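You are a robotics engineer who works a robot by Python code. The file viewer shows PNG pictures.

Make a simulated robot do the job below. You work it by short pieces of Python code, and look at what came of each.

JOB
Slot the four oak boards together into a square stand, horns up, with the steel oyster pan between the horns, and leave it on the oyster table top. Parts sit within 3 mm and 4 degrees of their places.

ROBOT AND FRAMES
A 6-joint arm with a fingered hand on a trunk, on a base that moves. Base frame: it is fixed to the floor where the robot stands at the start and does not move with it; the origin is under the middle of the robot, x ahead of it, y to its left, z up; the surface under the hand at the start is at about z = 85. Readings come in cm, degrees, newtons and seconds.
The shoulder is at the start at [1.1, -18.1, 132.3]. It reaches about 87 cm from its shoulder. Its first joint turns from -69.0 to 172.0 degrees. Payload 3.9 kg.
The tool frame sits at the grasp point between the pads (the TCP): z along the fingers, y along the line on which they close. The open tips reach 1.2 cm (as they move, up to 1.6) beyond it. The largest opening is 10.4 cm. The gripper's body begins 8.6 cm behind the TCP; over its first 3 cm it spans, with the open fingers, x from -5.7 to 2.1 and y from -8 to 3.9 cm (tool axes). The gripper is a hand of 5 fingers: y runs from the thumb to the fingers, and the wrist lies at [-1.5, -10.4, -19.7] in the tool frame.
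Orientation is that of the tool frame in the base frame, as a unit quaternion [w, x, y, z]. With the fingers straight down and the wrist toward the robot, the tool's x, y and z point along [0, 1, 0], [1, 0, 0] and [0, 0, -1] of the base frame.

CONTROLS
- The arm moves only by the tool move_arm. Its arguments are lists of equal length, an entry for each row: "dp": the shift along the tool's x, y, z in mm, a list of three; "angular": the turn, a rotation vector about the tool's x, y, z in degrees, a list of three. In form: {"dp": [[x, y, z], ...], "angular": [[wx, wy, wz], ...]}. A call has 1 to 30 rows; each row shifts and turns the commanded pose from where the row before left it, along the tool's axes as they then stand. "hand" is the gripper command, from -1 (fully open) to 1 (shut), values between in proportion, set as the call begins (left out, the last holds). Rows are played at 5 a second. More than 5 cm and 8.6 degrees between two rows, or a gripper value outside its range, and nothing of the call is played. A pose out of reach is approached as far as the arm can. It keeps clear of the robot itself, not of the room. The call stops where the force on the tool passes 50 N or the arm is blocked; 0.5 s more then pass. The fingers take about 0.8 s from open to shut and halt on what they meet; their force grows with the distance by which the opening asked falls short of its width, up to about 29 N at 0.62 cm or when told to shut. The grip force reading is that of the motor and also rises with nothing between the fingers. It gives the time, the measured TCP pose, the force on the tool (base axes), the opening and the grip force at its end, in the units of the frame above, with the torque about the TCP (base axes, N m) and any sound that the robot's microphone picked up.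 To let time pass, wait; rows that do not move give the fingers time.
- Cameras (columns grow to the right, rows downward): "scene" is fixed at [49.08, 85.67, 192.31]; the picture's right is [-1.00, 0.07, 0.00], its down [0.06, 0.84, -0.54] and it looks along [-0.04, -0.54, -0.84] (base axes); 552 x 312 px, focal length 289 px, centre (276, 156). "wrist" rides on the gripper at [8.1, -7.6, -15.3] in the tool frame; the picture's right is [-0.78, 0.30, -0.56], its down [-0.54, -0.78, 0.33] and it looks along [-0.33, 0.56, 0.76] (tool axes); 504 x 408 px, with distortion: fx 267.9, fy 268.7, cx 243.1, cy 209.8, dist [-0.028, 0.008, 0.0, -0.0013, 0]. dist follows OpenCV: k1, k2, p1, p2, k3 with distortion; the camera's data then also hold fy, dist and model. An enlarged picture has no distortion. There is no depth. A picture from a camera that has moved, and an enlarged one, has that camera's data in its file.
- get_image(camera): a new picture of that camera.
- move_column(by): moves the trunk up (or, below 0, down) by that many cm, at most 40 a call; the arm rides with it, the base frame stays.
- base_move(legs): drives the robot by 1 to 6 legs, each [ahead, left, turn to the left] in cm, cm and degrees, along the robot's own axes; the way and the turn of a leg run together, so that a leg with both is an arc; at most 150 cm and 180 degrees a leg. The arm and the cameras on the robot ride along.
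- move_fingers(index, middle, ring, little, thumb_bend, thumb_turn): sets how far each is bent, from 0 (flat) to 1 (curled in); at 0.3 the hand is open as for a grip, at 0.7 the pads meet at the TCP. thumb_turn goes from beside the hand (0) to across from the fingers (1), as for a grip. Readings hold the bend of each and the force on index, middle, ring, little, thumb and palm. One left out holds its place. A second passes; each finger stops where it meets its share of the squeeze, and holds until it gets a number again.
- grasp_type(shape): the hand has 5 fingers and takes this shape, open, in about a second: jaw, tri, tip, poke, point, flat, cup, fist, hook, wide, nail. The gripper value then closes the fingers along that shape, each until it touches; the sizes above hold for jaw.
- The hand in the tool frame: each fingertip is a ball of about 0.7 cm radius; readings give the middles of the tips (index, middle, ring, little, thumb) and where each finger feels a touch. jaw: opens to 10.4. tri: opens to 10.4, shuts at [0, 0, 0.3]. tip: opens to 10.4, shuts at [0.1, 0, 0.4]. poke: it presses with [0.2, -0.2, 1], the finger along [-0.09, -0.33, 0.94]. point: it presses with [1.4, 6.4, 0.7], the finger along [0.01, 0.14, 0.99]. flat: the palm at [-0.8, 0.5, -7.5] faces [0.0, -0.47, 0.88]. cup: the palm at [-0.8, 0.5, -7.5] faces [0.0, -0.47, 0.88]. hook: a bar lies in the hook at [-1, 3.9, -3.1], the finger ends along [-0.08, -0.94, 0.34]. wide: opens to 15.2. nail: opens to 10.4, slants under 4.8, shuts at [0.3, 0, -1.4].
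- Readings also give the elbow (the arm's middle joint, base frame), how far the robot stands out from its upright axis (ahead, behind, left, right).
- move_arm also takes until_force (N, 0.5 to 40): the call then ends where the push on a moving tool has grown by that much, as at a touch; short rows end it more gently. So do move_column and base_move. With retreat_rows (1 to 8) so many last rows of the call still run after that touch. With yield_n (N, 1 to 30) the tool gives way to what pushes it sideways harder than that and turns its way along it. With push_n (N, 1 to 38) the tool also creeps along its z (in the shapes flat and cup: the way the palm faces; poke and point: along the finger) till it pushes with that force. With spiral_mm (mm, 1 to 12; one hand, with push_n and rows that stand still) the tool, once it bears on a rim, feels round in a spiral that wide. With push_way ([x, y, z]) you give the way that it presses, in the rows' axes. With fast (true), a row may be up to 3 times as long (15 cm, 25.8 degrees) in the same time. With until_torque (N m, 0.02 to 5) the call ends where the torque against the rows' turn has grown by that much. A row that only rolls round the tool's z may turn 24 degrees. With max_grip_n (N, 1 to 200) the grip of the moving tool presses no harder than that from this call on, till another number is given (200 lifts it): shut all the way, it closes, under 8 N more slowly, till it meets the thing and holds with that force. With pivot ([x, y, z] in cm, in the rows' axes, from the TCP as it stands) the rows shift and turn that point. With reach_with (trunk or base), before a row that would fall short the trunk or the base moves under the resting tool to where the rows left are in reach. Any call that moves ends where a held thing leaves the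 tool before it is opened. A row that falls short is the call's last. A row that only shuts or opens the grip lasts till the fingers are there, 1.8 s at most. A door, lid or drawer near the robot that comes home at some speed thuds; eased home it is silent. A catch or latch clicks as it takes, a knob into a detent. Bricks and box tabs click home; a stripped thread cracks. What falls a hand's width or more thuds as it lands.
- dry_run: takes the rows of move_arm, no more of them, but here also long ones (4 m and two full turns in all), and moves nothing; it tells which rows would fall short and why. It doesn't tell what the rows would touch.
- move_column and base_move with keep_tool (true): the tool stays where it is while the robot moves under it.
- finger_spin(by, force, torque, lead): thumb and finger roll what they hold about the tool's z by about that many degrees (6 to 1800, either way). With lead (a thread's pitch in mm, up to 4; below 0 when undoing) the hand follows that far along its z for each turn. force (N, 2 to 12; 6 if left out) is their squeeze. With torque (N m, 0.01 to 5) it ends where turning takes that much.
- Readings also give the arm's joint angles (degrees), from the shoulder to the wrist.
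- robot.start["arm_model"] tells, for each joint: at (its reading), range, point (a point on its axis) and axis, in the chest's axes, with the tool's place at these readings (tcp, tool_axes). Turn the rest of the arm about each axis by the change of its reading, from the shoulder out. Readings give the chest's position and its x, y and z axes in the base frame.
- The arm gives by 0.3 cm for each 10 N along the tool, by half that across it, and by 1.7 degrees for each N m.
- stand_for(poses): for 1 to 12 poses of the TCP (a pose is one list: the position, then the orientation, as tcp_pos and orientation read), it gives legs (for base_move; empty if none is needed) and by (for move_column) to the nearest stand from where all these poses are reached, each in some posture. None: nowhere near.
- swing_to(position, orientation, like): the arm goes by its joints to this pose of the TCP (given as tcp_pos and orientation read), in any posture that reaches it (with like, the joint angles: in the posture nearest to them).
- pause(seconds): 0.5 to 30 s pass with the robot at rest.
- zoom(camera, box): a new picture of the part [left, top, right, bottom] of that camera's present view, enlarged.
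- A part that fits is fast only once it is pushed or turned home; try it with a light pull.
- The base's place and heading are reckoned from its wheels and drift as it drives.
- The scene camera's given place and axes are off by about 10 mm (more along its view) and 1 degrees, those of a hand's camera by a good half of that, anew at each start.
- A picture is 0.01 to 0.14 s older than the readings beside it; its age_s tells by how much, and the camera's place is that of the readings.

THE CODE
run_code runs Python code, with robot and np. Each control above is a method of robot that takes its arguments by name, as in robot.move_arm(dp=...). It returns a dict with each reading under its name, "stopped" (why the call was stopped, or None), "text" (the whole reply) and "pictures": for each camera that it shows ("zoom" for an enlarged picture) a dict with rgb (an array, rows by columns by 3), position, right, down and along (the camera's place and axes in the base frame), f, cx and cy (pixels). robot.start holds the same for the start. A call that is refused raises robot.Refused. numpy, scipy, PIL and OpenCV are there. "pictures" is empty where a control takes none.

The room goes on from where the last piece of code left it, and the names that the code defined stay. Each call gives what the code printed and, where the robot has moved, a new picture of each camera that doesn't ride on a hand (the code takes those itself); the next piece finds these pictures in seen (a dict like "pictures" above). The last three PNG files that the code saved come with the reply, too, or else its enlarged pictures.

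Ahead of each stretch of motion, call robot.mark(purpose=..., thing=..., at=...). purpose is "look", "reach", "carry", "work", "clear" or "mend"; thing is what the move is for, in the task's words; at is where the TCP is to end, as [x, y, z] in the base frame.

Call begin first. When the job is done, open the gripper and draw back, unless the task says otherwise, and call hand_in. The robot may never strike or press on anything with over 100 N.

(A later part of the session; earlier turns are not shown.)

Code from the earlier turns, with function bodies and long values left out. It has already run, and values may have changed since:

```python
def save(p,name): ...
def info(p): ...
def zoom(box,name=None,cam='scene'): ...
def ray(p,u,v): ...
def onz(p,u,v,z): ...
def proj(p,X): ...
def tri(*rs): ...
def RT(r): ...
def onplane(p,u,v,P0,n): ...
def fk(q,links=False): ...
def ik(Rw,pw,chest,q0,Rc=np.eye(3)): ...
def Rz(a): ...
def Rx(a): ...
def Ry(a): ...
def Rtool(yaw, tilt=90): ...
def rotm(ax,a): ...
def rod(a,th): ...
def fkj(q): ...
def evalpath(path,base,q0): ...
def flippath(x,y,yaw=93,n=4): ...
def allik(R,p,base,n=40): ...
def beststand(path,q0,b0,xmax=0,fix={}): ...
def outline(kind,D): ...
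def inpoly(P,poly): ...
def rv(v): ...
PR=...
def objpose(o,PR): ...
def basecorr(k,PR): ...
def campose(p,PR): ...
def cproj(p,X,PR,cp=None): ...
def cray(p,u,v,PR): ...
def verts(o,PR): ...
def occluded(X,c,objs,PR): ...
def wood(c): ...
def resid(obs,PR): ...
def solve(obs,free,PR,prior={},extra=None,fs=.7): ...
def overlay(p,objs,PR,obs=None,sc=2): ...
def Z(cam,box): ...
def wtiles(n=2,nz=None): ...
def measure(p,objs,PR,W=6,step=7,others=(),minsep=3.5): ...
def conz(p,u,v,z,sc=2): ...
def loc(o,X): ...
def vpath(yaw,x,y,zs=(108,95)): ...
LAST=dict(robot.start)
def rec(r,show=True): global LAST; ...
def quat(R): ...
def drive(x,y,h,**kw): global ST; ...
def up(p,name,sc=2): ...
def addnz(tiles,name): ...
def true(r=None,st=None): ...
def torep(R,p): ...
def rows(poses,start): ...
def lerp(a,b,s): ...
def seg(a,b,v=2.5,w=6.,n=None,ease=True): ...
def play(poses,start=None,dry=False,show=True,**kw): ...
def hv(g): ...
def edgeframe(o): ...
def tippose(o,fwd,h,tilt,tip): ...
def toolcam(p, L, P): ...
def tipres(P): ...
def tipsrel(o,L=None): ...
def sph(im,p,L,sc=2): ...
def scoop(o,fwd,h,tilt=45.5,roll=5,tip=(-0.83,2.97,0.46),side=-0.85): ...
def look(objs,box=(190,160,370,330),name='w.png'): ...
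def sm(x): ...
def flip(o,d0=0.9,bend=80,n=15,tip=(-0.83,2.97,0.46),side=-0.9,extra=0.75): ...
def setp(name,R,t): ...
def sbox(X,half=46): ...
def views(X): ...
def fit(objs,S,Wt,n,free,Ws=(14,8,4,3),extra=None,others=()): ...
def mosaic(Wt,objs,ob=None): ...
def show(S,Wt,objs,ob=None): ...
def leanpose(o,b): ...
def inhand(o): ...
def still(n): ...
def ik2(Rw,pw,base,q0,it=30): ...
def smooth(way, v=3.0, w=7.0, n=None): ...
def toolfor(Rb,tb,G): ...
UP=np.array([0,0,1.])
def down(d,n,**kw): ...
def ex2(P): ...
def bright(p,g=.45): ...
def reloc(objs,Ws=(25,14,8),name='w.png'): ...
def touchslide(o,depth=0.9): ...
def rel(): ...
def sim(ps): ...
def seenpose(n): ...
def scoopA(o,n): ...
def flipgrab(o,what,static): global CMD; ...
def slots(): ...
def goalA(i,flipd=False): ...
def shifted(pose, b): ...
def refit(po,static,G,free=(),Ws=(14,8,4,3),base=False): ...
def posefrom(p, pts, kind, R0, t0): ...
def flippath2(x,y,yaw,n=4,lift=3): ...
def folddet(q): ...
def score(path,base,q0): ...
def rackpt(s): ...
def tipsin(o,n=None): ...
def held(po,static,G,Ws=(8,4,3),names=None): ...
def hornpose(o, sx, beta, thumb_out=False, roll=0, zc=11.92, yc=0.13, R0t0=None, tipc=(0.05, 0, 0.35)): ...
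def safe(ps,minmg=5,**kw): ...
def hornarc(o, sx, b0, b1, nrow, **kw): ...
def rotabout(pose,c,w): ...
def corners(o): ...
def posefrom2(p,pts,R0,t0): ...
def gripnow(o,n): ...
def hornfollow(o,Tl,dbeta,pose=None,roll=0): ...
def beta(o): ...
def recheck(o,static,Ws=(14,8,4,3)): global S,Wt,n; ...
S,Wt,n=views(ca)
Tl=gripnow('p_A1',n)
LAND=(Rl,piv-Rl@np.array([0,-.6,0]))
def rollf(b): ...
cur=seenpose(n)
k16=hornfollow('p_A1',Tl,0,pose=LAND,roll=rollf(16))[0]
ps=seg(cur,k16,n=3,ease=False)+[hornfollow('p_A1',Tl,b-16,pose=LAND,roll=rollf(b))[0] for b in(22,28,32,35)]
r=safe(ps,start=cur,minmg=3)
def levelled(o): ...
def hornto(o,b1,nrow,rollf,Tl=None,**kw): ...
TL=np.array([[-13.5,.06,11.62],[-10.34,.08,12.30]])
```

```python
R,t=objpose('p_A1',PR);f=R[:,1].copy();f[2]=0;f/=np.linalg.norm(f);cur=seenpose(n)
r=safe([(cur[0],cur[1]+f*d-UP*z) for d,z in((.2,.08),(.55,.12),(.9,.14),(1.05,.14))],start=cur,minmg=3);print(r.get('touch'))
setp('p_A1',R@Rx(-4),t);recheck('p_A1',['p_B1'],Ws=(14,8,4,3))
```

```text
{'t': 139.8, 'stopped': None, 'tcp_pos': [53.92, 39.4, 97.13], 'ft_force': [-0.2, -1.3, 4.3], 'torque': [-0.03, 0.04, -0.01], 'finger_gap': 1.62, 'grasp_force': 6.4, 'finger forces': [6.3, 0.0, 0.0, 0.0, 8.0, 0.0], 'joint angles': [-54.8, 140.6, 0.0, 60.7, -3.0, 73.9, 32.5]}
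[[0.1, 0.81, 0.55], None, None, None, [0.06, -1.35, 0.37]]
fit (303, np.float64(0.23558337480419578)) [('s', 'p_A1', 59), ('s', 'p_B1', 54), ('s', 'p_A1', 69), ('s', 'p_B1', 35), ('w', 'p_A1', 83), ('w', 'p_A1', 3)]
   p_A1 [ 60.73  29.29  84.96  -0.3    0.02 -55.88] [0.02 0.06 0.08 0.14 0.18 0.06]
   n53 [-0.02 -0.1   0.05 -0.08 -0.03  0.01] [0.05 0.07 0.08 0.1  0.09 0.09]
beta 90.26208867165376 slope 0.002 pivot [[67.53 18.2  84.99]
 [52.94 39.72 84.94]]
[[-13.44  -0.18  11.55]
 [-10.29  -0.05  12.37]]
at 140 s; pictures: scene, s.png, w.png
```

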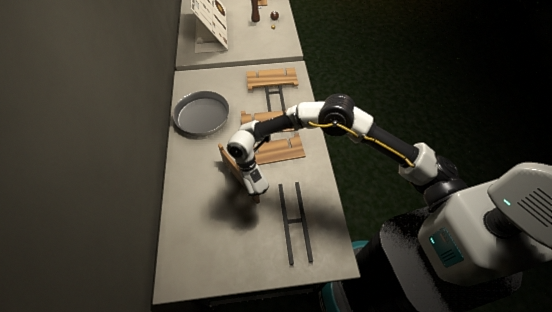

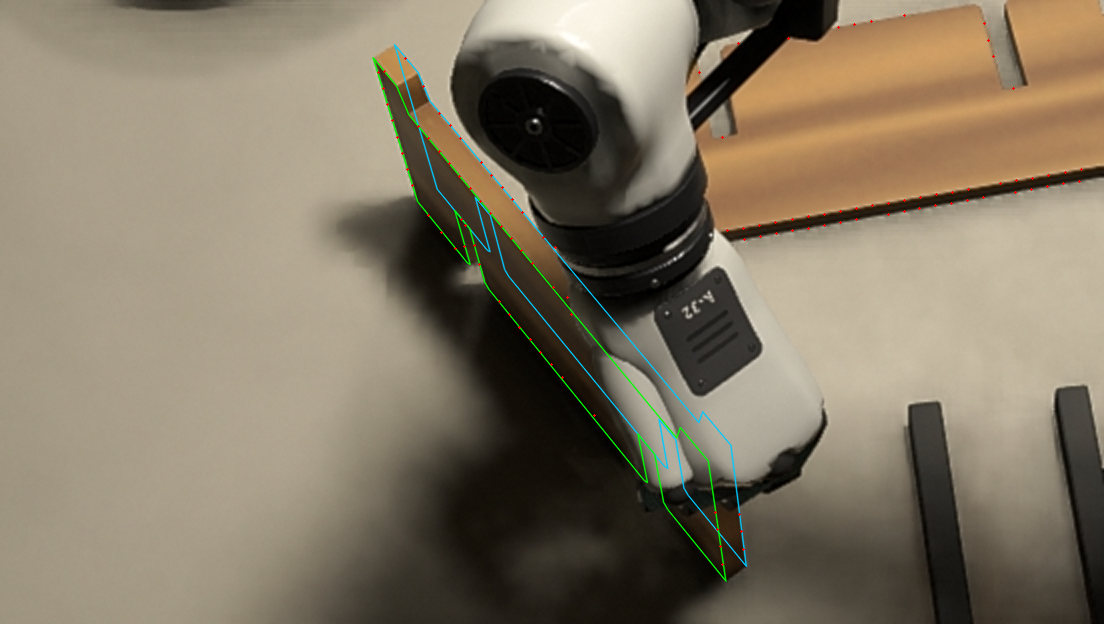

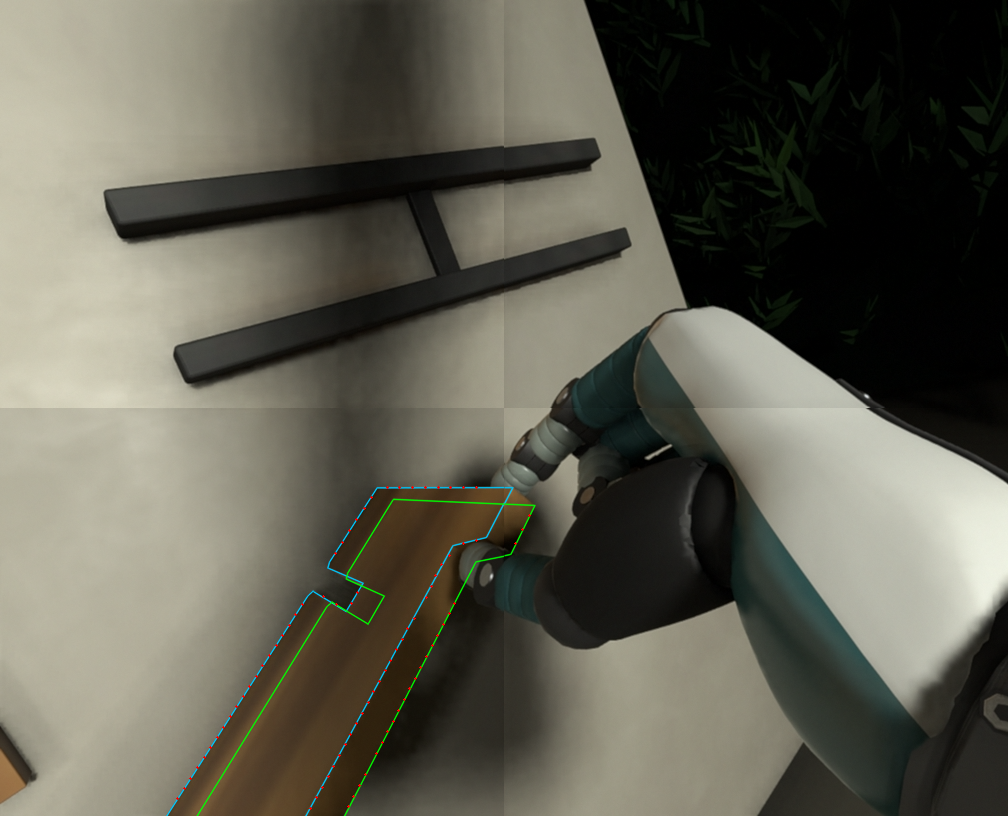

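```python
cur=true();ps=[cur]*2+seg(cur,(cur[0],cur[1]+[-1.5,-1.2,4.5]),n=4)
robot.mark(purpose='clear',thing='dropped oak board (slots down), now standing',at=ps[-1][1].round(1).tolist())
r=safe(ps,minmg=2,hand=0.15)
PR['s_A1']=np.array([*PR['p_A1'][:2],-55.9])
S,Wt,n=views(np.array([60,29,91.]));S+=[Z('scene',sbox(np.array([46,14,86.]),56))]
ob=fit(['s_A1','p_B1','p_B2'],S,Wt,n,['s_A1','p_B1'],Ws=(8,4,3),extra=lambda P:np.r_[(P['p_B1'][2]-85.62)/.02]);show(S[1:],Wt,['s_A1','p_B1','p_B2'],ob)
for sx,to,r0,r1,q0,b0 in((-1,True,20,-30,[-45,105,0,70,-15,25,130],(-15,60,5,-12)),(-1,False,-40,10,[-46,128,0,110,-55,58,20],(-3,35,20,-12)),(1,False,20,-20,[-45,105,0,70,-15,25,130],(-3,60,10,-12))):
    pa=[hornpose('p_B1',sx,b,thumb_out=to,roll=r0+(r1-r0)*b/90)[0] for b in(0,30,60,90)];print([p[0][:,2].round(2) for p in pa[::3]])
    b,(mg,qs)=beststand(pa,q0,b0,fix={3:-12},xmax=-1);print(sx,to,b,mg);print(np.array(qs).round(0))
```

```text
{'t': 143.2, 'stopped': None, 'tcp_pos': [52.44, 38.2, 101.49], 'ft_force': [-0.5, -0.6, -0.2], 'torque': [-0.01, -0.02, 0.02], 'finger_gap': 4.41, 'grasp_force': 0.2, 'finger forces': [0.0, 0.1, 0.1, 0.0, 0.0, 0.0], 'joint angles': [-46.9, 137.8, 0.0, 63.7, -8.6, 77.2, 35.4]}
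fit (410, np.float64(0.14436054956256505)) [('s', 's_A1', 100), ('s', 'p_B1', 25), ('s', 's_A1', 64), ('s', 'p_B1', 68), ('s', 'p_B2', 46), ('w', 's_A1', 88), ('w', 'p_B1', 19)]
   p_B1 [44.76 21.41 85.61 89.92  5.53  5.85] [0.05 0.02 0.02 0.22 0.25 0.61]
   s_A1 [ 60.7   29.44 -56.12] [0.01 0.03 0.04]
   n54 [-0.05 -0.1  -0.02 -0.09 -0.01  0.05] [0.05 0.05 0.04 0.09 0.07 0.07]
[array([ 0.01,  0.34, -0.94]), array([ 0.18, -0.48, -0.86])]
-1 True [-16.74  53.52   1.85 -12.  ] 11.020205057935982
[[-54. 115.   0.  86.  42.  19.  87.]
 [-30. 104.   0. 108.  50. -19.  60.]
 [-27. 108.   0. 122.  27. -40.  76.]
 [-36. 132.   0. 131.  15. -57.  98.]]
[array([ 0.01,  0.64, -0.77]), array([ 0.16, -0.16, -0.98])]
-1 False [-10.1   39.07  23.16 -12.  ] 8.404348485611603
[[-58. 106.   0.  66. -22.  90. -36.]
 [-18.  92.   0.  82. -59.  98.   2.]
 [-22. 110.   0.  97. -55.  87.  19.]
 [-33. 139.   0. 105. -44.  73.  30.]]
[array([-0.09,  0.33, -0.94]), array([-0.08, -0.35, -0.93])]
1 False [ -7.82  48.21   4.04 -12.  ] -18.686080042094925
[[-85. 143.   0.  42.  54.  49. 102.]
 [-63. 143.   0.  65.  31.  28. 110.]
 [-53. 150.   0.  72.  -8.  19. 148.]
 [-50. 166.   0.  74. -43.  22. 191.]]
at 143 s; pictures: scene, s.png, w.png
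```

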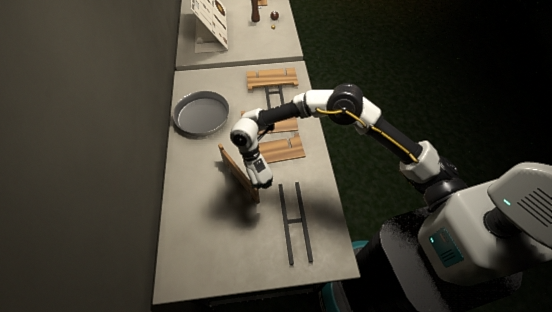

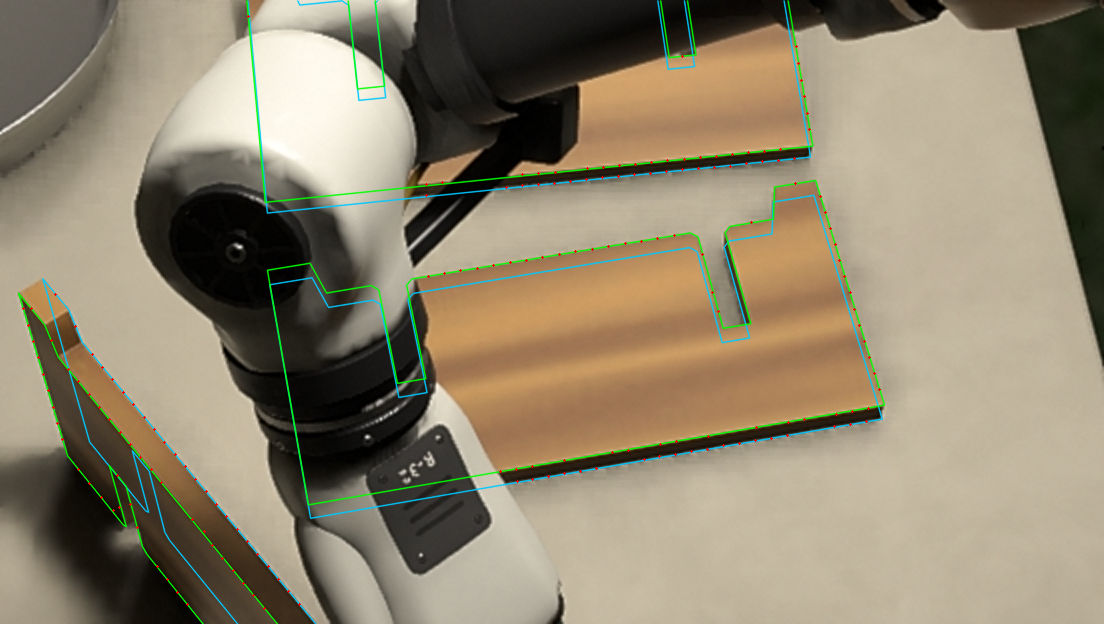

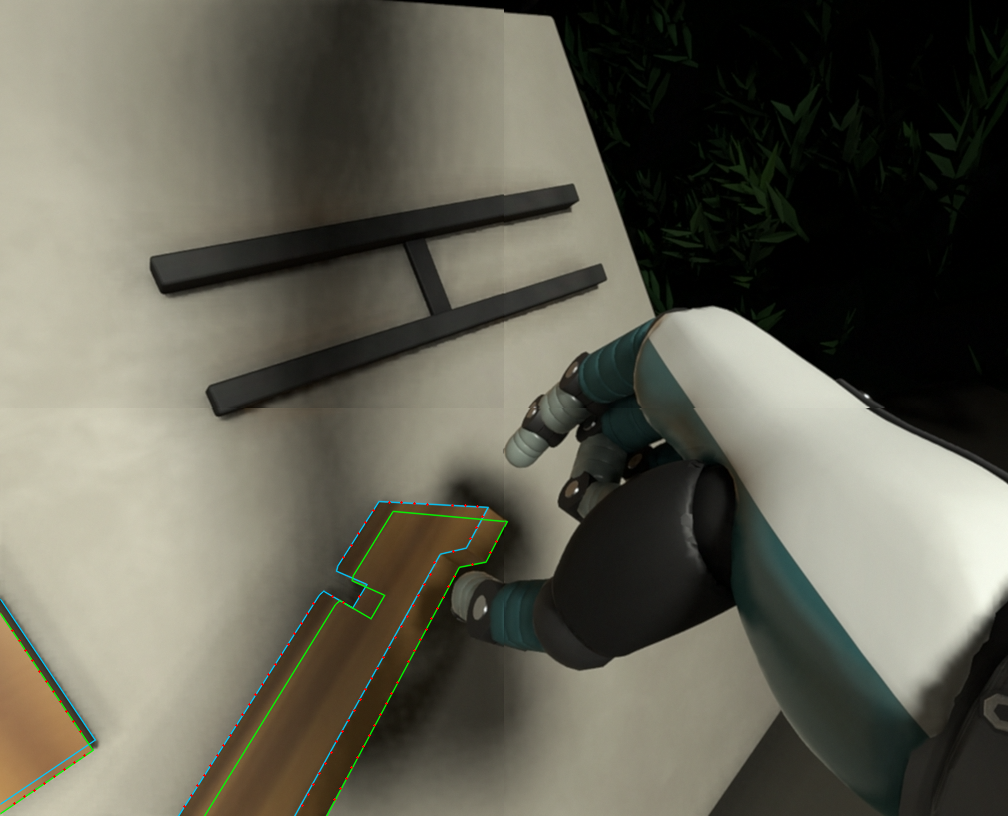

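```python
r0,r1=-36,3
pa=[hornpose('p_B1',-1,b,roll=r0+(r1-r0)*b/90)[0] for b in(0,20,40,65,90)];pa=[(pa[0][0],pa[0][1]+UP*3)]+pa+[(pa[-1][0],pa[-1][1]+UP*4)]
b,(mg,qs)=beststand(pa,[-46,115,0,75,-35,88,-20],(-10,39,23,-12),fix={3:-12},xmax=-1);print(b,mg);print(np.array(qs).round(0))
hp=hornpose('p_B1',-1,0,yc=0.2,zc=11.72,roll=r0,tipc=(.04,-.08,.37))[0]
robot.mark(purpose='mend',thing='flat oak board (slots up): pinch its horn',at=hp[1].round(1).tolist())
r=drive(*b[:3])
ob,n=reloc(['s_A1','p_B1','p_B2'],Ws=(25,14,8));print(true()[1])
cur=true();g=(hp[0],hp[1]+UP*2.0)
ps=smooth([cur,lerp(cur,(g[0],g[1]+UP*9),.55),g],v=3,w=7.5);mg,qs=sim(ps);print(mg,np.array(qs).round(0)[::3],[round(folddet(q)) for q in qs],play(ps,dry=True))
```

```text
[ -9.12  38.9   21.99 -12.  ] 12.455459328056813
[[-43. 102.   0.  72. -35.  93. -23.]
 [-54. 106.   0.  70. -27.  87. -30.]
 [-30.  97.   0.  79. -49.  92.  -8.]
 [-18.  96.   0.  89. -59.  96.   9.]
 [-23. 113.   0. 100. -53.  85.  19.]
 [-31. 135.   0. 106. -43.  72.  25.]
 [-25. 134.   0. 106. -42.  78.  26.]]
{'t': 146.0, 'stopped': None, 'tcp_pos': [52.55, 19.9, 101.51], 'ft_force': [-0.1, 0.7, 0.2], 'torque': [-0.03, -0.01, 0.01], 'finger_gap': 4.41, 'grasp_force': 0.0, 'finger forces': [0.0, 0.0, 0.0, 0.0, 0.1, 0.1], 'joint angles': [-47.0, 138.0, 0.0, 63.7, -8.5, 77.2, 35.5]}
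base [-9.01, 38.92, 22.1]
fit (207, np.float64(0.14264774296983473)) [('w', 'p_B1', 66), ('w', 'p_B2', 7), ('w', 's_A1', 17), ('w', 'p_B1', 61), ('w', 'p_B2', 29), ('w', 's_A1', 27)]
   b9 [-0.22 -0.02 -0.06] [0.09 0.1  0.13]
   n55 [-0.   -0.    0.05  0.06  0.06  0.  ] [0.08 0.08 0.01 0.09 0.08 0.12]
[ 52.34  19.88 101.51]
11.839125428495844 [[-44. 135.   0.  66. -10.  78.  32.]
 [-36. 122.   0.  74. -21.  83.  19.]
 [-30. 108.   0.  76. -32.  91.   4.]
 [-37. 101.   0.  74. -36.  93. -14.]] [32, 30, 28, 25, 22, 19, 16, 14, 13, 12, 13, 14] every row is in reach
fingertips at the last pose, as now bent (base frame): [[31.8, 8.2, 87.7], [35.0, 5.9, 92.4], [35.3, 6.7, 94.0], [35.5, 7.2, 95.2], [37.7, 8.1, 87.8]]
at 146 s; pictures: scene, w.png
```

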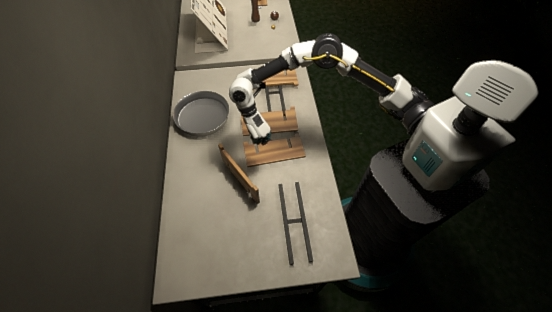

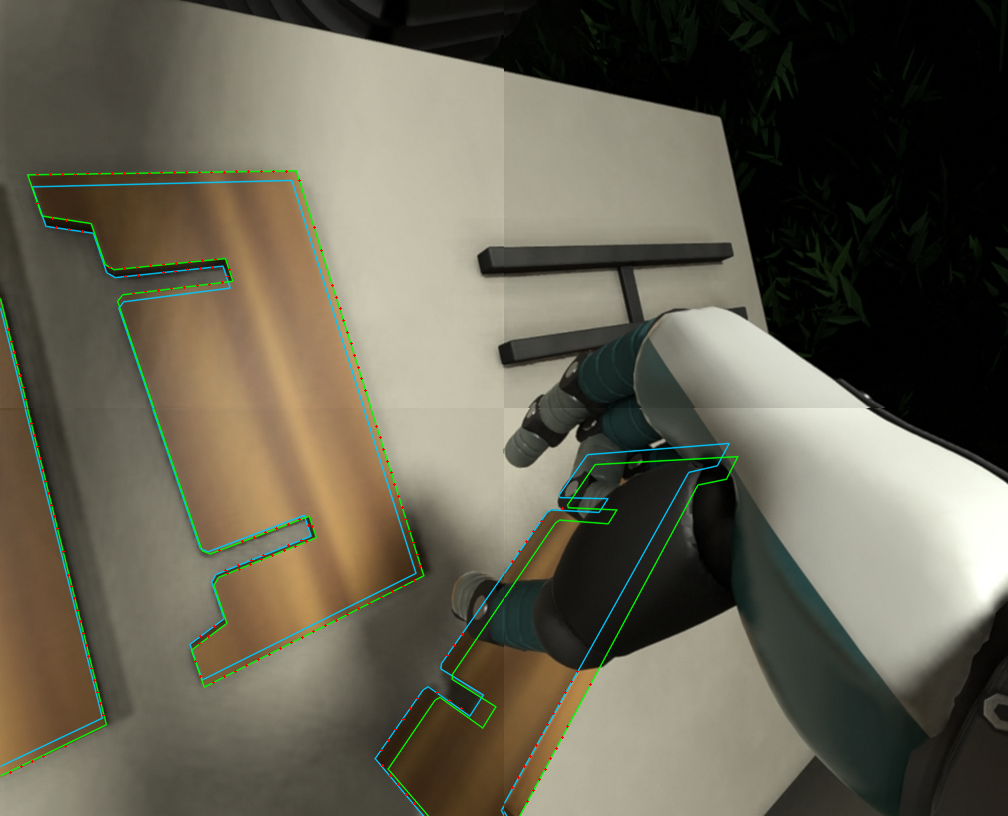

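```python
r=safe(ps)
ob,n=reloc(['p_B1','p_B2','s_A1'],Ws=(10,));print(tipsin('p_B1',n)[[0,4]])
cur=seenpose(n);ps=seg(cur,(hp[0],hp[1]+UP*.35),n=3,ease=False)+[(hp[0],hp[1]+UP*z) for z in(.22,.1,0,-.1,-.2,-.3)]
r=safe(ps,start=cur,until_force=2.2);print(r.get('touch'))
recheck('p_B1',['p_B2'],Ws=(4,3))
```

```text
{'t': 148.9, 'stopped': None, 'tcp_pos': [34.62, 8.02, 88.01], 'ft_force': [-0.4, 0.0, -0.2], 'torque': [0.0, -0.02, -0.02], 'finger_gap': 4.41, 'grasp_force': 0.2, 'finger forces': [0.0, 0.0, 0.0, 0.0, 0.0, 0.0], 'joint angles': [-47.6, 103.8, 0.0, 71.2, -31.5, 90.3, -26.0]}
fit (203, np.float64(0.24292268293517338)) [('w', 'p_B2', 90), ('w', 'p_B1', 48), ('w', 'p_B2', 56), ('w', 'p_B1', 9)]
   b9 [-0.35  0.01 -0.01] [0.09 0.08 0.13]
   n56 [-0.    0.    0.07  0.03 -0.08  0.  ] [0.08 0.08 0.01 0.04 0.06 0.12]
[[-14.9    2.11  11.35]
 [ -9.07   2.29  12.26]]
{'t': 151.1, 'stopped': "stopped in row 8: the force on the tool changed by as much as was asked; the commanded pose now lies on the row's line, as far along as the tool got", 'tcp_pos': [34.71, 8.1, 86.25], 'ft_force': [0.6, 0.2, 0.9], 'torque': [-0.03, 0.02, -0.01], 'finger_gap': 4.41, 'grasp_force': 0.1, 'finger forces': [0.5, 0.0, 0.0, 0.0, 0.4, 0.0], 'joint angles': [-54.4, 106.9, 0.0, 70.3, -26.4, 87.1, -30.0]}
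[[0.28, 3.22, 1.25], None, None, None, None]
fit (551, np.float64(0.19743015253107643)) [('s', 'p_B1', 104), ('s', 'p_B2', 71), ('s', 'p_B1', 155), ('s', 'p_B2', 69), ('w', 'p_B2', 74), ('w', 'p_B1', 26), ('w', 'p_B2', 33), ('w', 'p_B1', 19)]
   p_B1 [44.81 21.38 85.55 89.79  5.57  5.53] [0.01 0.02 0.03 0.1  0.07 0.15]
   n57 [-0.1  -0.01 -0.14 -0.14 -0.15 -0.05] [0.01 0.03 0.02 0.07 0.08 0.07]
beta 0.08767415412549696 slope -0.001 pivot [[57.71 22.98 84.94]
 [31.9  19.78 84.95]]
[[-14.89   0.06  11.31]
 [ -9.06   0.27  12.2 ]]
at 151 s; pictures: scene, s.png, w.png
```

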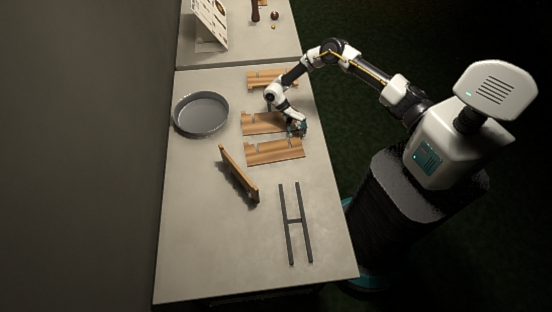

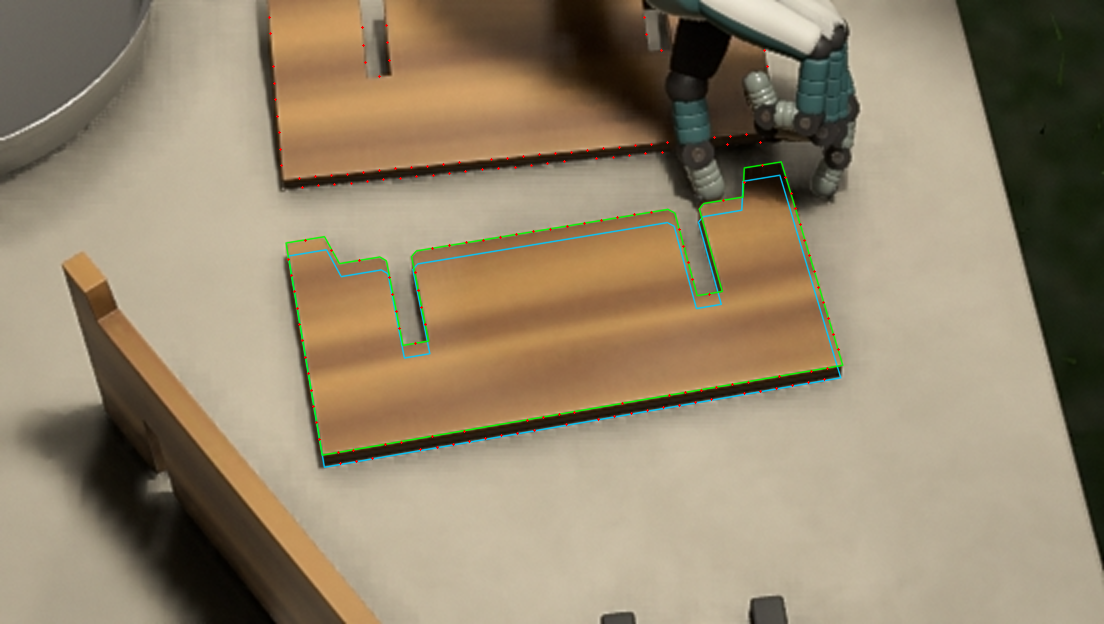

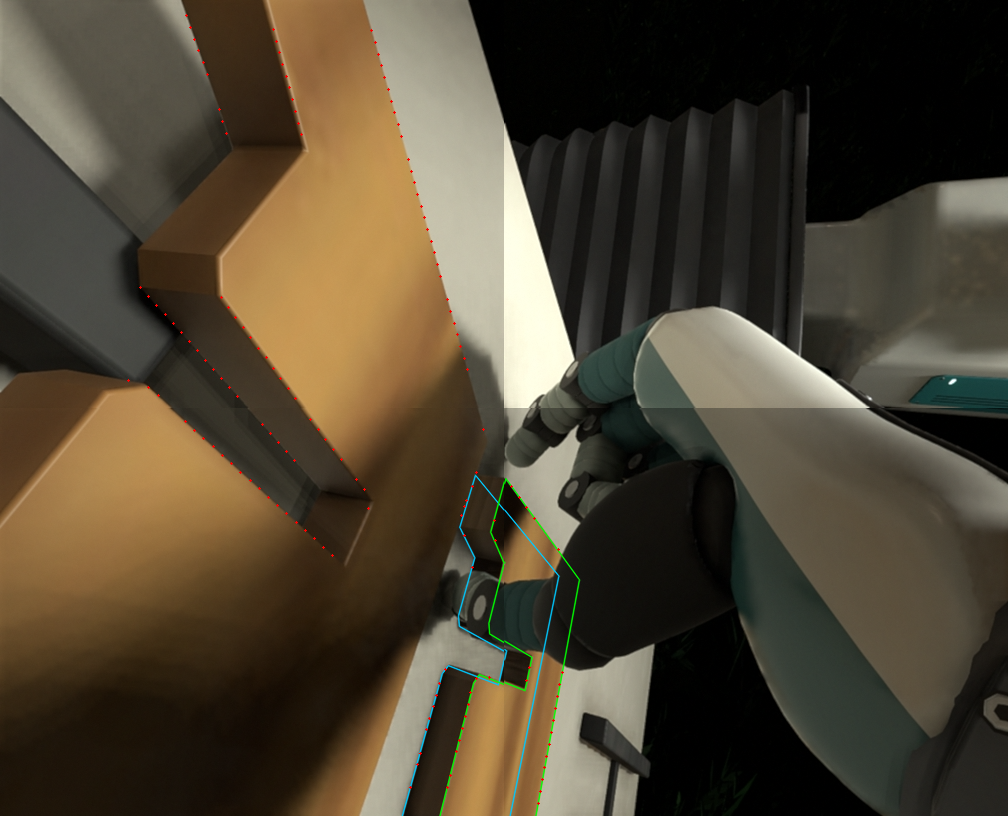

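```python
r=rec(robot.move_arm(**still(1),hand=1,max_grip_n=8));print(r.get('touch'),r['fingertips'])
recheck('p_B1',['p_B2'],Ws=(4,3))
def rollf(b): return np.interp(b,[0,90],[-36,3])
TL=gripnow('p_B1',n)
robot.mark(purpose='mend',thing='flat oak board (slots up): tip it upright by its horn',at=pa[-2][1].round(1).tolist())
if r['finger forces'][0]>4 and abs(TL[:,1]).max()<.45:
    TL=(TL+np.array([[-13.45,.12,11.5],[-10.2,.2,12.05]]))/2
    hornto('p_B1',33,7,rollf,TL);recheck('p_B1',['p_B2'],Ws=(20,14,8,4,3))
```

```text
{'t': 151.8, 'stopped': None, 'tcp_pos': [34.68, 8.18, 86.14], 'ft_force': [-0.3, 0.2, 0.8], 'torque': [-0.03, -0.01, 0.0], 'finger_gap': 2.61, 'grasp_force': 0.0, 'finger forces': [0.0, 0.0, 0.0, 0.1, 0.3, 0.0], 'joint angles': [-54.4, 106.9, 0.0, 70.1, -26.3, 87.2, -30.1]}
[None, None, None, None, [0.01, -2.47, 1.26]] [[-0.03, 2.12, 0.34], [-0.83, -0.35, -4.72], [-2.51, -0.72, -5.54], [-3.54, -0.92, -6.27], [-0.13, -2.07, 0.31]]
fit (606, np.float64(0.17805835819344829)) [('s', 'p_B1', 112), ('s', 'p_B2', 74), ('s', 'p_B1', 154), ('s', 'p_B2', 71), ('w', 'p_B2', 74), ('w', 'p_B1', 31), ('w', 'p_B2', 67), ('w', 'p_B1', 23)]
   p_B1 [44.81 21.35 85.5  89.74  5.6   5.42] [0.01 0.01 0.02 0.09 0.06 0.14]
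   n58 [-0.02  0.03  0.04 -0.23 -0.04 -0.07] [0.01 0.02 0.02 0.05 0.06 0.06]
beta 0.12576811169724392 slope -0.002 pivot [[57.71 22.94 84.87]
 [31.91 19.76 84.92]]
[[-14.08   0.29  11.28]
 [ -9.92   0.4   11.76]]
at 152 s; pictures: scene, s.png, w.png
```

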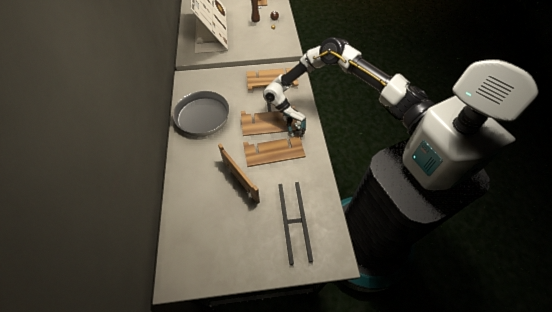

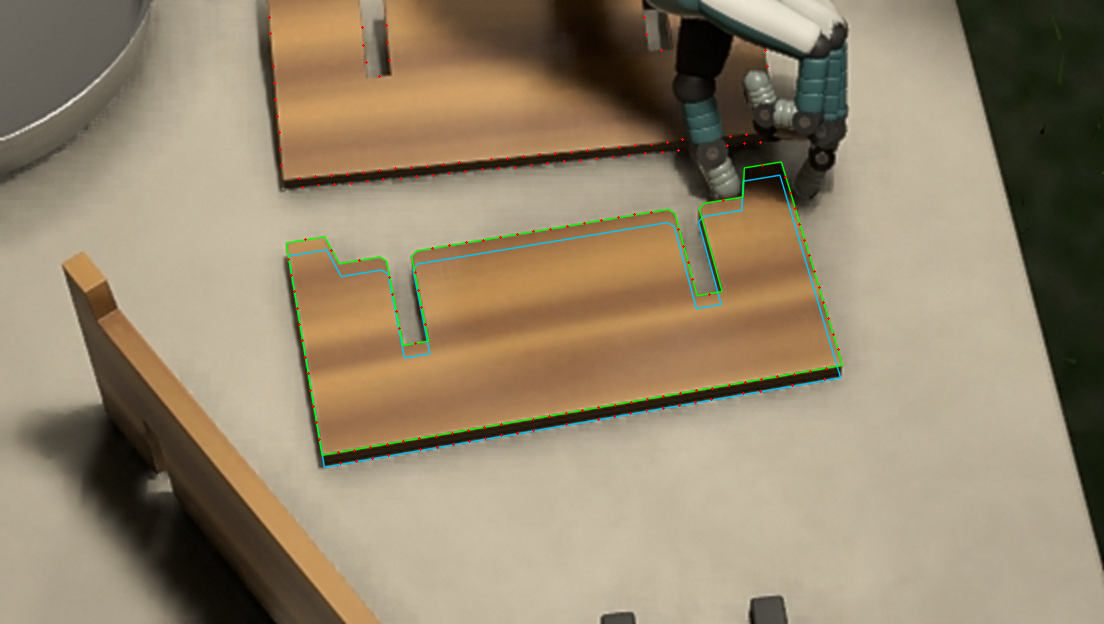

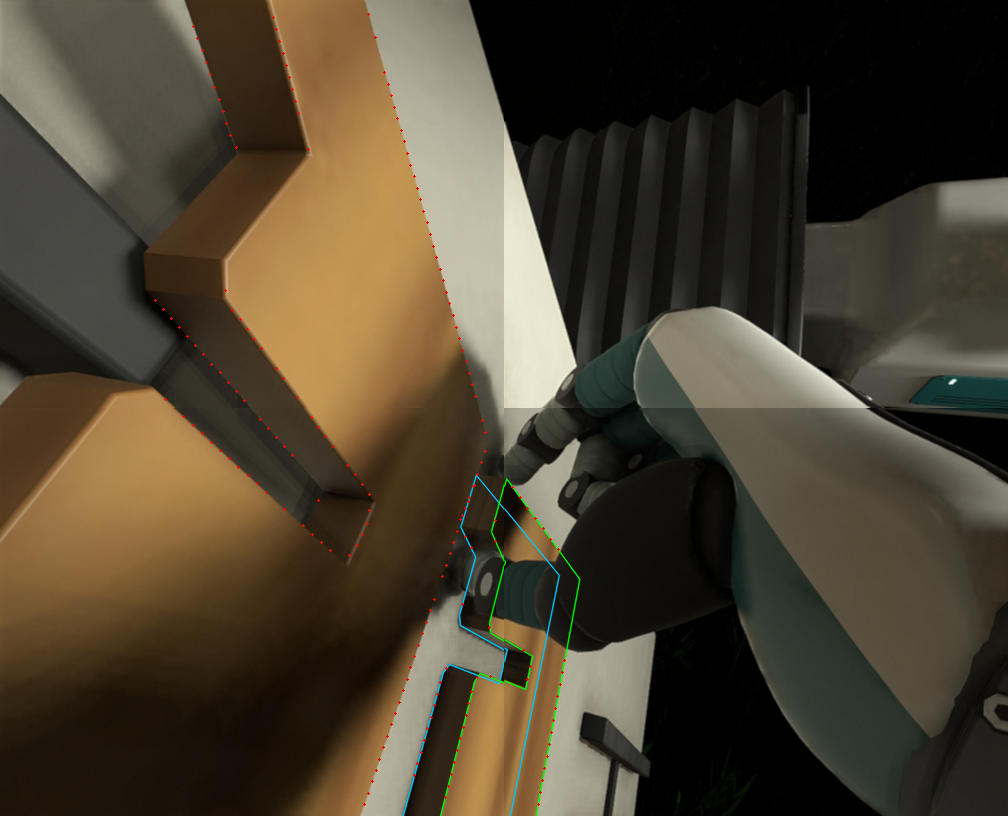

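```python
cur=true();r=play([(cur[0],cur[1]-UP*.12)]*5,hand=1);print(r.get('touch'),r['fingertips'])
if r['finger forces'][0]<6: r=rec(robot.move_arm(**still(2),hand=1));print(r.get('touch'),r['fingertips'])
def flatprior(P): return np.r_[(P['p_B1'][2]-85.61)/.01]
S,Wt,n=views(np.array([45,16,86.]));ob=fit(['p_B1','p_B2'],S,Wt,n,['p_B1','p_B2'],Ws=(4,3),extra=flatprior);TL=gripnow('p_B1',n);print(TL)
TL=(TL+np.array([[-13.45,.15,11.45],[-10.2,.22,11.95]]))/2
hornto('p_B1',15,4,rollf,TL);recheck('p_B1',['p_B2'],Ws=(20,14,8,4,3))
```

```text
{'t': 153.3, 'stopped': None, 'tcp_pos': [34.55, 8.09, 86.11], 'ft_force': [0.1, -0.2, 2.8], 'torque': [0.04, 0.1, 0.02], 'finger_gap': 1.71, 'grasp_force': 7.8, 'finger forces': [12.0, 0.1, 0.0, 0.1, 8.0, 0.0], 'joint angles': [-54.6, 107.0, 0.0, 70.1, -26.2, 87.2, -30.2]}
[[0.15, 1.24, 0.71], None, None, None, [-0.2, -1.14, 0.24]] [[-0.05, 1.58, 0.46], [-0.77, -0.34, -5.58], [-2.59, -0.58, -6.34], [-3.57, -0.76, -6.88], [0.02, -1.69, 0.28]]
fit (231, np.float64(0.1473708696869398)) [('s', 'p_B1', 149), ('s', 'p_B2', 73), ('w', 'p_B2', 4), ('w', 'p_B1', 1), ('w', 'p_B2', 3), ('w', 'p_B1', 1)]
   p_B2 [46.41  5.53 85.52 78.59  1.97  1.87] [0.04 0.06 0.08 0.65 0.25 0.92]
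   p_B1 [44.71 21.41 85.61 89.91  5.26  5.52] [0.03 0.01 0.01 0.15 0.12 0.37]
   n59 [-0.02 -0.    0.06  0.05  0.01  0.  ] [0.07 0.07 0.06 0.1  0.12 0.12]
[[-13.58   0.27  11.44]
 [-10.36   0.38  12.01]]
{'t': 154.6, 'stopped': None, 'tcp_pos': [34.72, 8.67, 89.03], 'ft_force': [0.9, 0.7, -1.4], 'torque': [0.01, 0.02, 0.05], 'finger_gap': 1.68, 'grasp_force': 8.0, 'finger forces': [7.3, 0.0, 0.0, 0.0, 7.4, 0.0], 'joint angles': [-32.1, 96.0, 0.0, 77.7, -47.1, 89.9, -10.2]}
[[0.02, 1.21, 0.55], None, None, None, [-0.12, -1.02, 0.34]]
fit (480, np.float64(0.12331150326445206)) [('s', 'p_B1', 61), ('s', 'p_B2', 78), ('s', 'p_B1', 130), ('s', 'p_B2', 79), ('w', 'p_B2', 21), ('w', 'p_B1', 35), ('w', 'p_B2', 59), ('w', 'p_B1', 17)]
   p_B1 [44.92 21.61 85.54 76.1   4.35  5.28] [0.01 0.02 0.03 0.12 0.08 0.14]
   n60 [-0.02 -0.01  0.11 -0.17  0.2  -0.28] [0.02 0.03 0.03 0.08 0.09 0.06]
beta 13.804136556281037 slope -0.003 pivot [[57.85 22.9  84.92]
 [32.01 20.03 84.99]]
[[-13.41   0.32  11.6 ]
 [-10.21   0.49  12.29]]
at 155 s; pictures: scene, s.png, w.png
```

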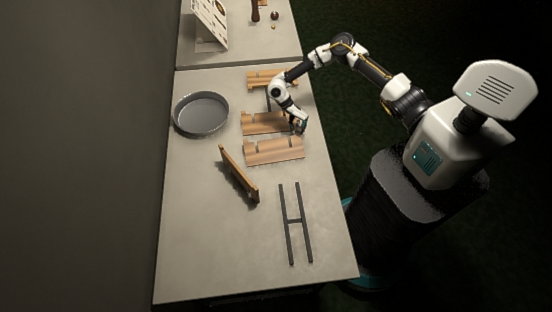

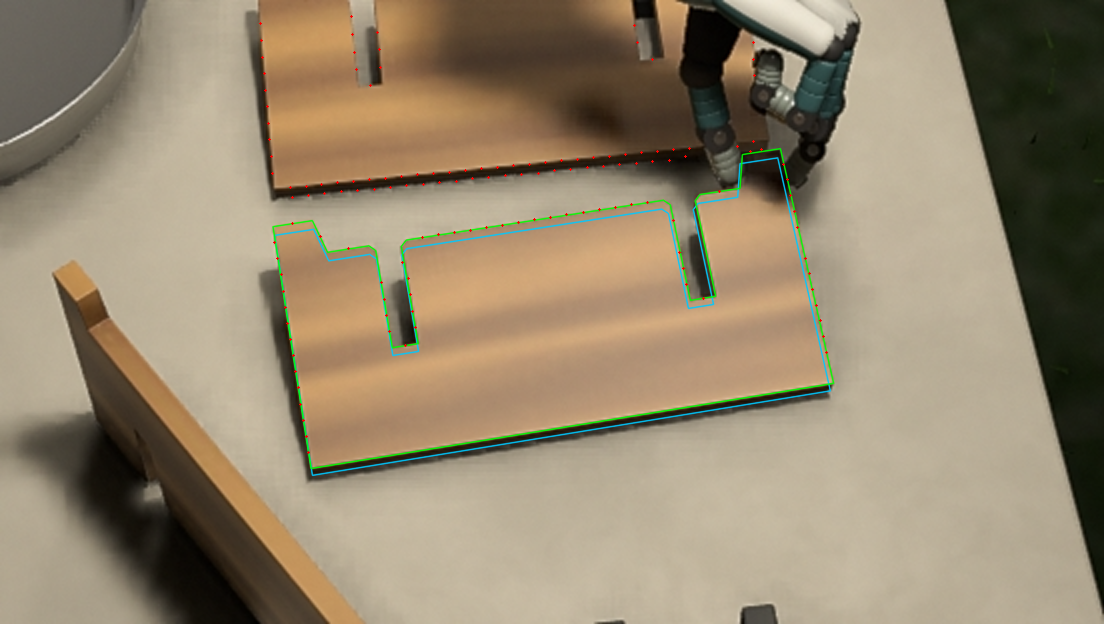

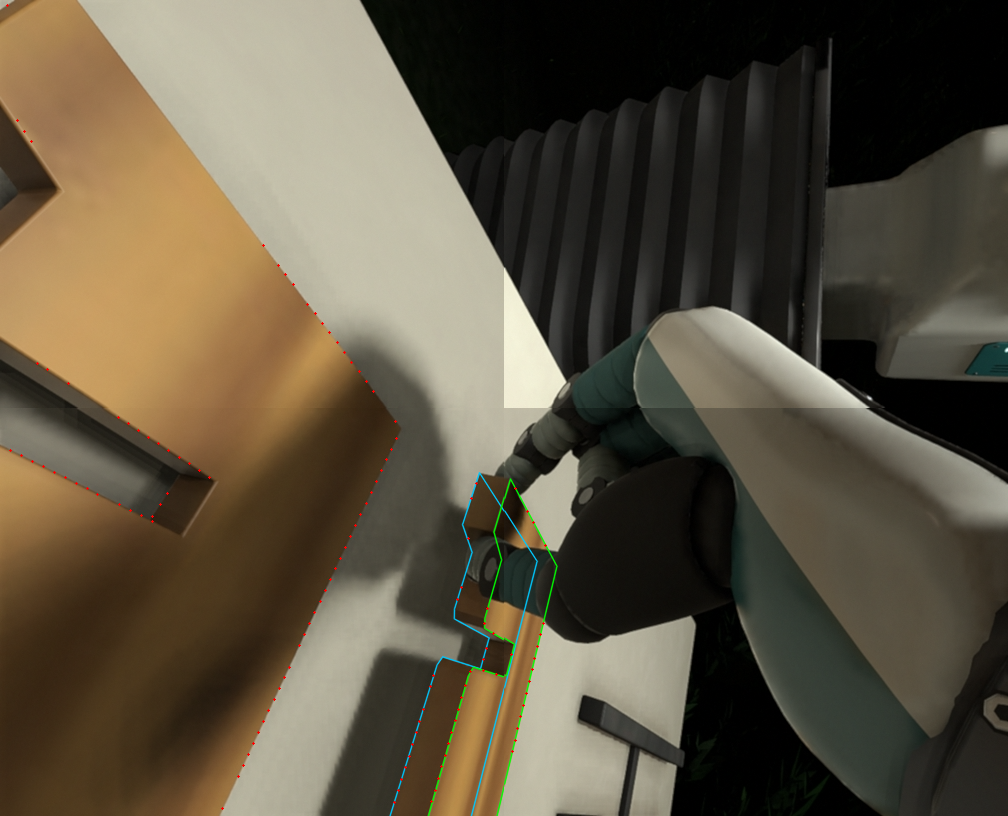

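```python
TL=np.array([[-13.42,.3,11.58],[-10.22,.42,12.2]]);pose,b0=levelled('p_B1')
x,y,h=LAST['robot x, y, heading']
for rend in(5,15,25,35):
    rf=lambda b: np.interp(b,[b0,90],[-30,rend])
    path=[torep(*hornfollow('p_B1',TL,b-b0,pose=pose,roll=rf(b))[0]) for b in(b0,30,45,60,75,90)]
    for bb in((x,y,h),(x,y+6,h),(x-3,y+4,h+5)):
        mg,qs=score(path,(*bb,-12),LAST['joint angles']);print(rend,np.array(bb),round(mg,1),qs[0].round(0)[:2],np.array(qs)[:,1].round(0),[round(folddet(q)) for q in qs])
```

```text
5 [-9.01 38.94 22.1 ] -14.2 [-21.  87.] [ 87.  89.  86. 106. 122. 136.] [2, 3, 0, 10, 15, 19]
5 [-9.01 44.94 22.1 ] -85.4 [-24.  89.] [ 89.  80. 102.  99. 103. 121.] [2, -5, 10, 7, 8, 14]
5 [-12.01  42.94  27.1 ] -95.5 [-12.  80.] [ 80.  99.  93.  95.  94. 116.] [-5, 10, 5, 5, 4, 14]
15 [-9.01 38.94 22.1 ] -5.7 [-21.  87.] [ 87.  93.  96. 113. 129. 146.] [2, 5, 6, 13, 17, 21]
15 [-9.01 44.94 22.1 ] -84.1 [-24.  89.] [ 89.  80. 104.  91. 113. 131.] [2, -5, 11, 2, 11, 17]
15 [-12.01  42.94  27.1 ] -86.4 [-12.  80.] [ 80. 100.  94.  78. 108. 126.] [-5, 11, 4, -6, 10, 17]
25 [-9.01 38.94 22.1 ] -7.1 [-21.  87.] [ 87.  89. 102. 119. 137. 154.] [2, 2, 9, 15, 19, 22]
25 [-9.01 44.94 22.1 ] -62.0 [-24.  89.] [ 89.  95.  87. 100. 122. 140.] [2, 6, 0, 6, 14, 19]
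25 [-12.01  42.94  27.1 ] -70.8 [-12.  80.] [ 80. 102.  95.  88. 117. 136.] [-5, 11, 5, 0, 14, 19]
35 [-9.01 38.94 22.1 ] -14.5 [-21.  87.] [ 87.  86. 107. 126. 144. 161.] [2, 0, 11, 17, 21, 24]
35 [-9.01 44.94 22.1 ] -70.5 [-24.  89.] [ 89.  91.  88. 109. 130. 148.] [2, 3, 0, 10, 17, 21]
35 [-12.01  42.94  27.1 ] -73.1 [-12.  80.] [ 80.  96.  96. 103. 125. 144.] [-5, 7, 5, 8, 17, 22]
at 155 s; pictures: none, as the robot has not moved
```

```python
def rigidarc(o,b1,nrow,tw,dz=0):
    R,t=objpose(o,PR);b0=beta(o);piv=t+R@[0,-.6,0];ax=R[:,0].copy();ax[2]=0;ax/=np.linalg.norm(ax);cur=seenpose(n);out=[]
    for u in np.arange(1,nrow+1)/nrow:
        u=.6*u+.4*sm(u);b=b0+(b1-b0)*u;P=rotabout(cur,piv,-ax*(b-b0));c=P[1]+P[0]@np.array([0,-.08,.37])
        P=rotabout(P,c,ax*(tw(b)-tw(b0)));out.append((P[0],P[1]+UP*dz*u))
    return out,rotabout((R,t),piv,-ax*(b1-b0))
for t0_,t1_ in((45,38),(35,42),(50,33)):
    tw=lambda b: np.interp(b,[t0_,90],[0,t1_]);ps,_=rigidarc('p_B1',90,12,tw);mg,qs=sim(ps);print(t0_,t1_,round(mg,1),np.array(qs)[:,1].round(0),[round(folddet(q)) for q in qs])
```

```text
45 38 7.8 [ 93.  93.  98. 105. 114. 118. 121. 126. 130. 133. 137. 139.] [5, 5, 7, 11, 14, 15, 17, 18, 19, 20, 21, 21]
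35 42 10.0 [ 93.  93.  98. 104. 107. 111. 115. 120. 125. 129. 133. 136.] [5, 5, 7, 10, 12, 13, 15, 16, 18, 19, 20, 21]
50 33 3.3 [ 93.  93.  98. 105. 114. 122. 126. 130. 134. 138. 141. 144.] [5, 5, 7, 11, 14, 17, 18, 19, 20, 21, 22, 22]
at 155 s; pictures: none, as the robot has not moved
```

```python
tw=lambda b: np.interp(b,[45,90],[0,38]);ps,P=rigidarc('p_B1',55,8,tw,dz=-.08)
r=safe(ps,start=seenpose(n),minmg=3);print(r.get('touch'));setp('p_B1',*P);recheck('p_B1',['p_B2'],Ws=(20,14,8,4,3))
```

```text
{'t': 157.4, 'stopped': None, 'tcp_pos': [34.03, 14.36, 95.42], 'ft_force': [-0.6, -0.5, -1.6], 'torque': [0.0, 0.03, 0.0], 'finger_gap': 1.83, 'grasp_force': 8.0, 'finger forces': [8.1, 0.0, 0.1, 0.1, 7.7, 0.0], 'joint angles': [-29.0, 119.8, 0.0, 99.5, -53.6, 80.3, 27.3]}
[[0.04, 1.21, 0.48], None, None, None, [-0.01, -1.14, 0.29]]
fit (527, np.float64(0.12355467930024844)) [('s', 'p_B1', 112), ('s', 'p_B2', 72), ('s', 'p_B1', 162), ('s', 'p_B2', 82), ('w', 'p_B2', 17), ('w', 'p_B1', 42), ('w', 'p_B2', 38), ('w', 'p_B1', 2)]
   p_B1 [44.92 22.21 85.36 36.25  1.95  5.28] [0.01 0.02 0.03 0.11 0.11 0.12]
   n61 [-0.03  0.11 -0.06 -0.04  0.01 -0.19] [0.04 0.04 0.06 0.09 0.1  0.06]
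beta 53.711834471997015 slope -0.004 pivot [[57.91 22.99 84.96]
 [32.03 20.48 85.05]]
[[-13.53   0.21  11.42]
 [-10.41   0.43  11.97]]
at 157 s; pictures: scene, s.png, w.png
```

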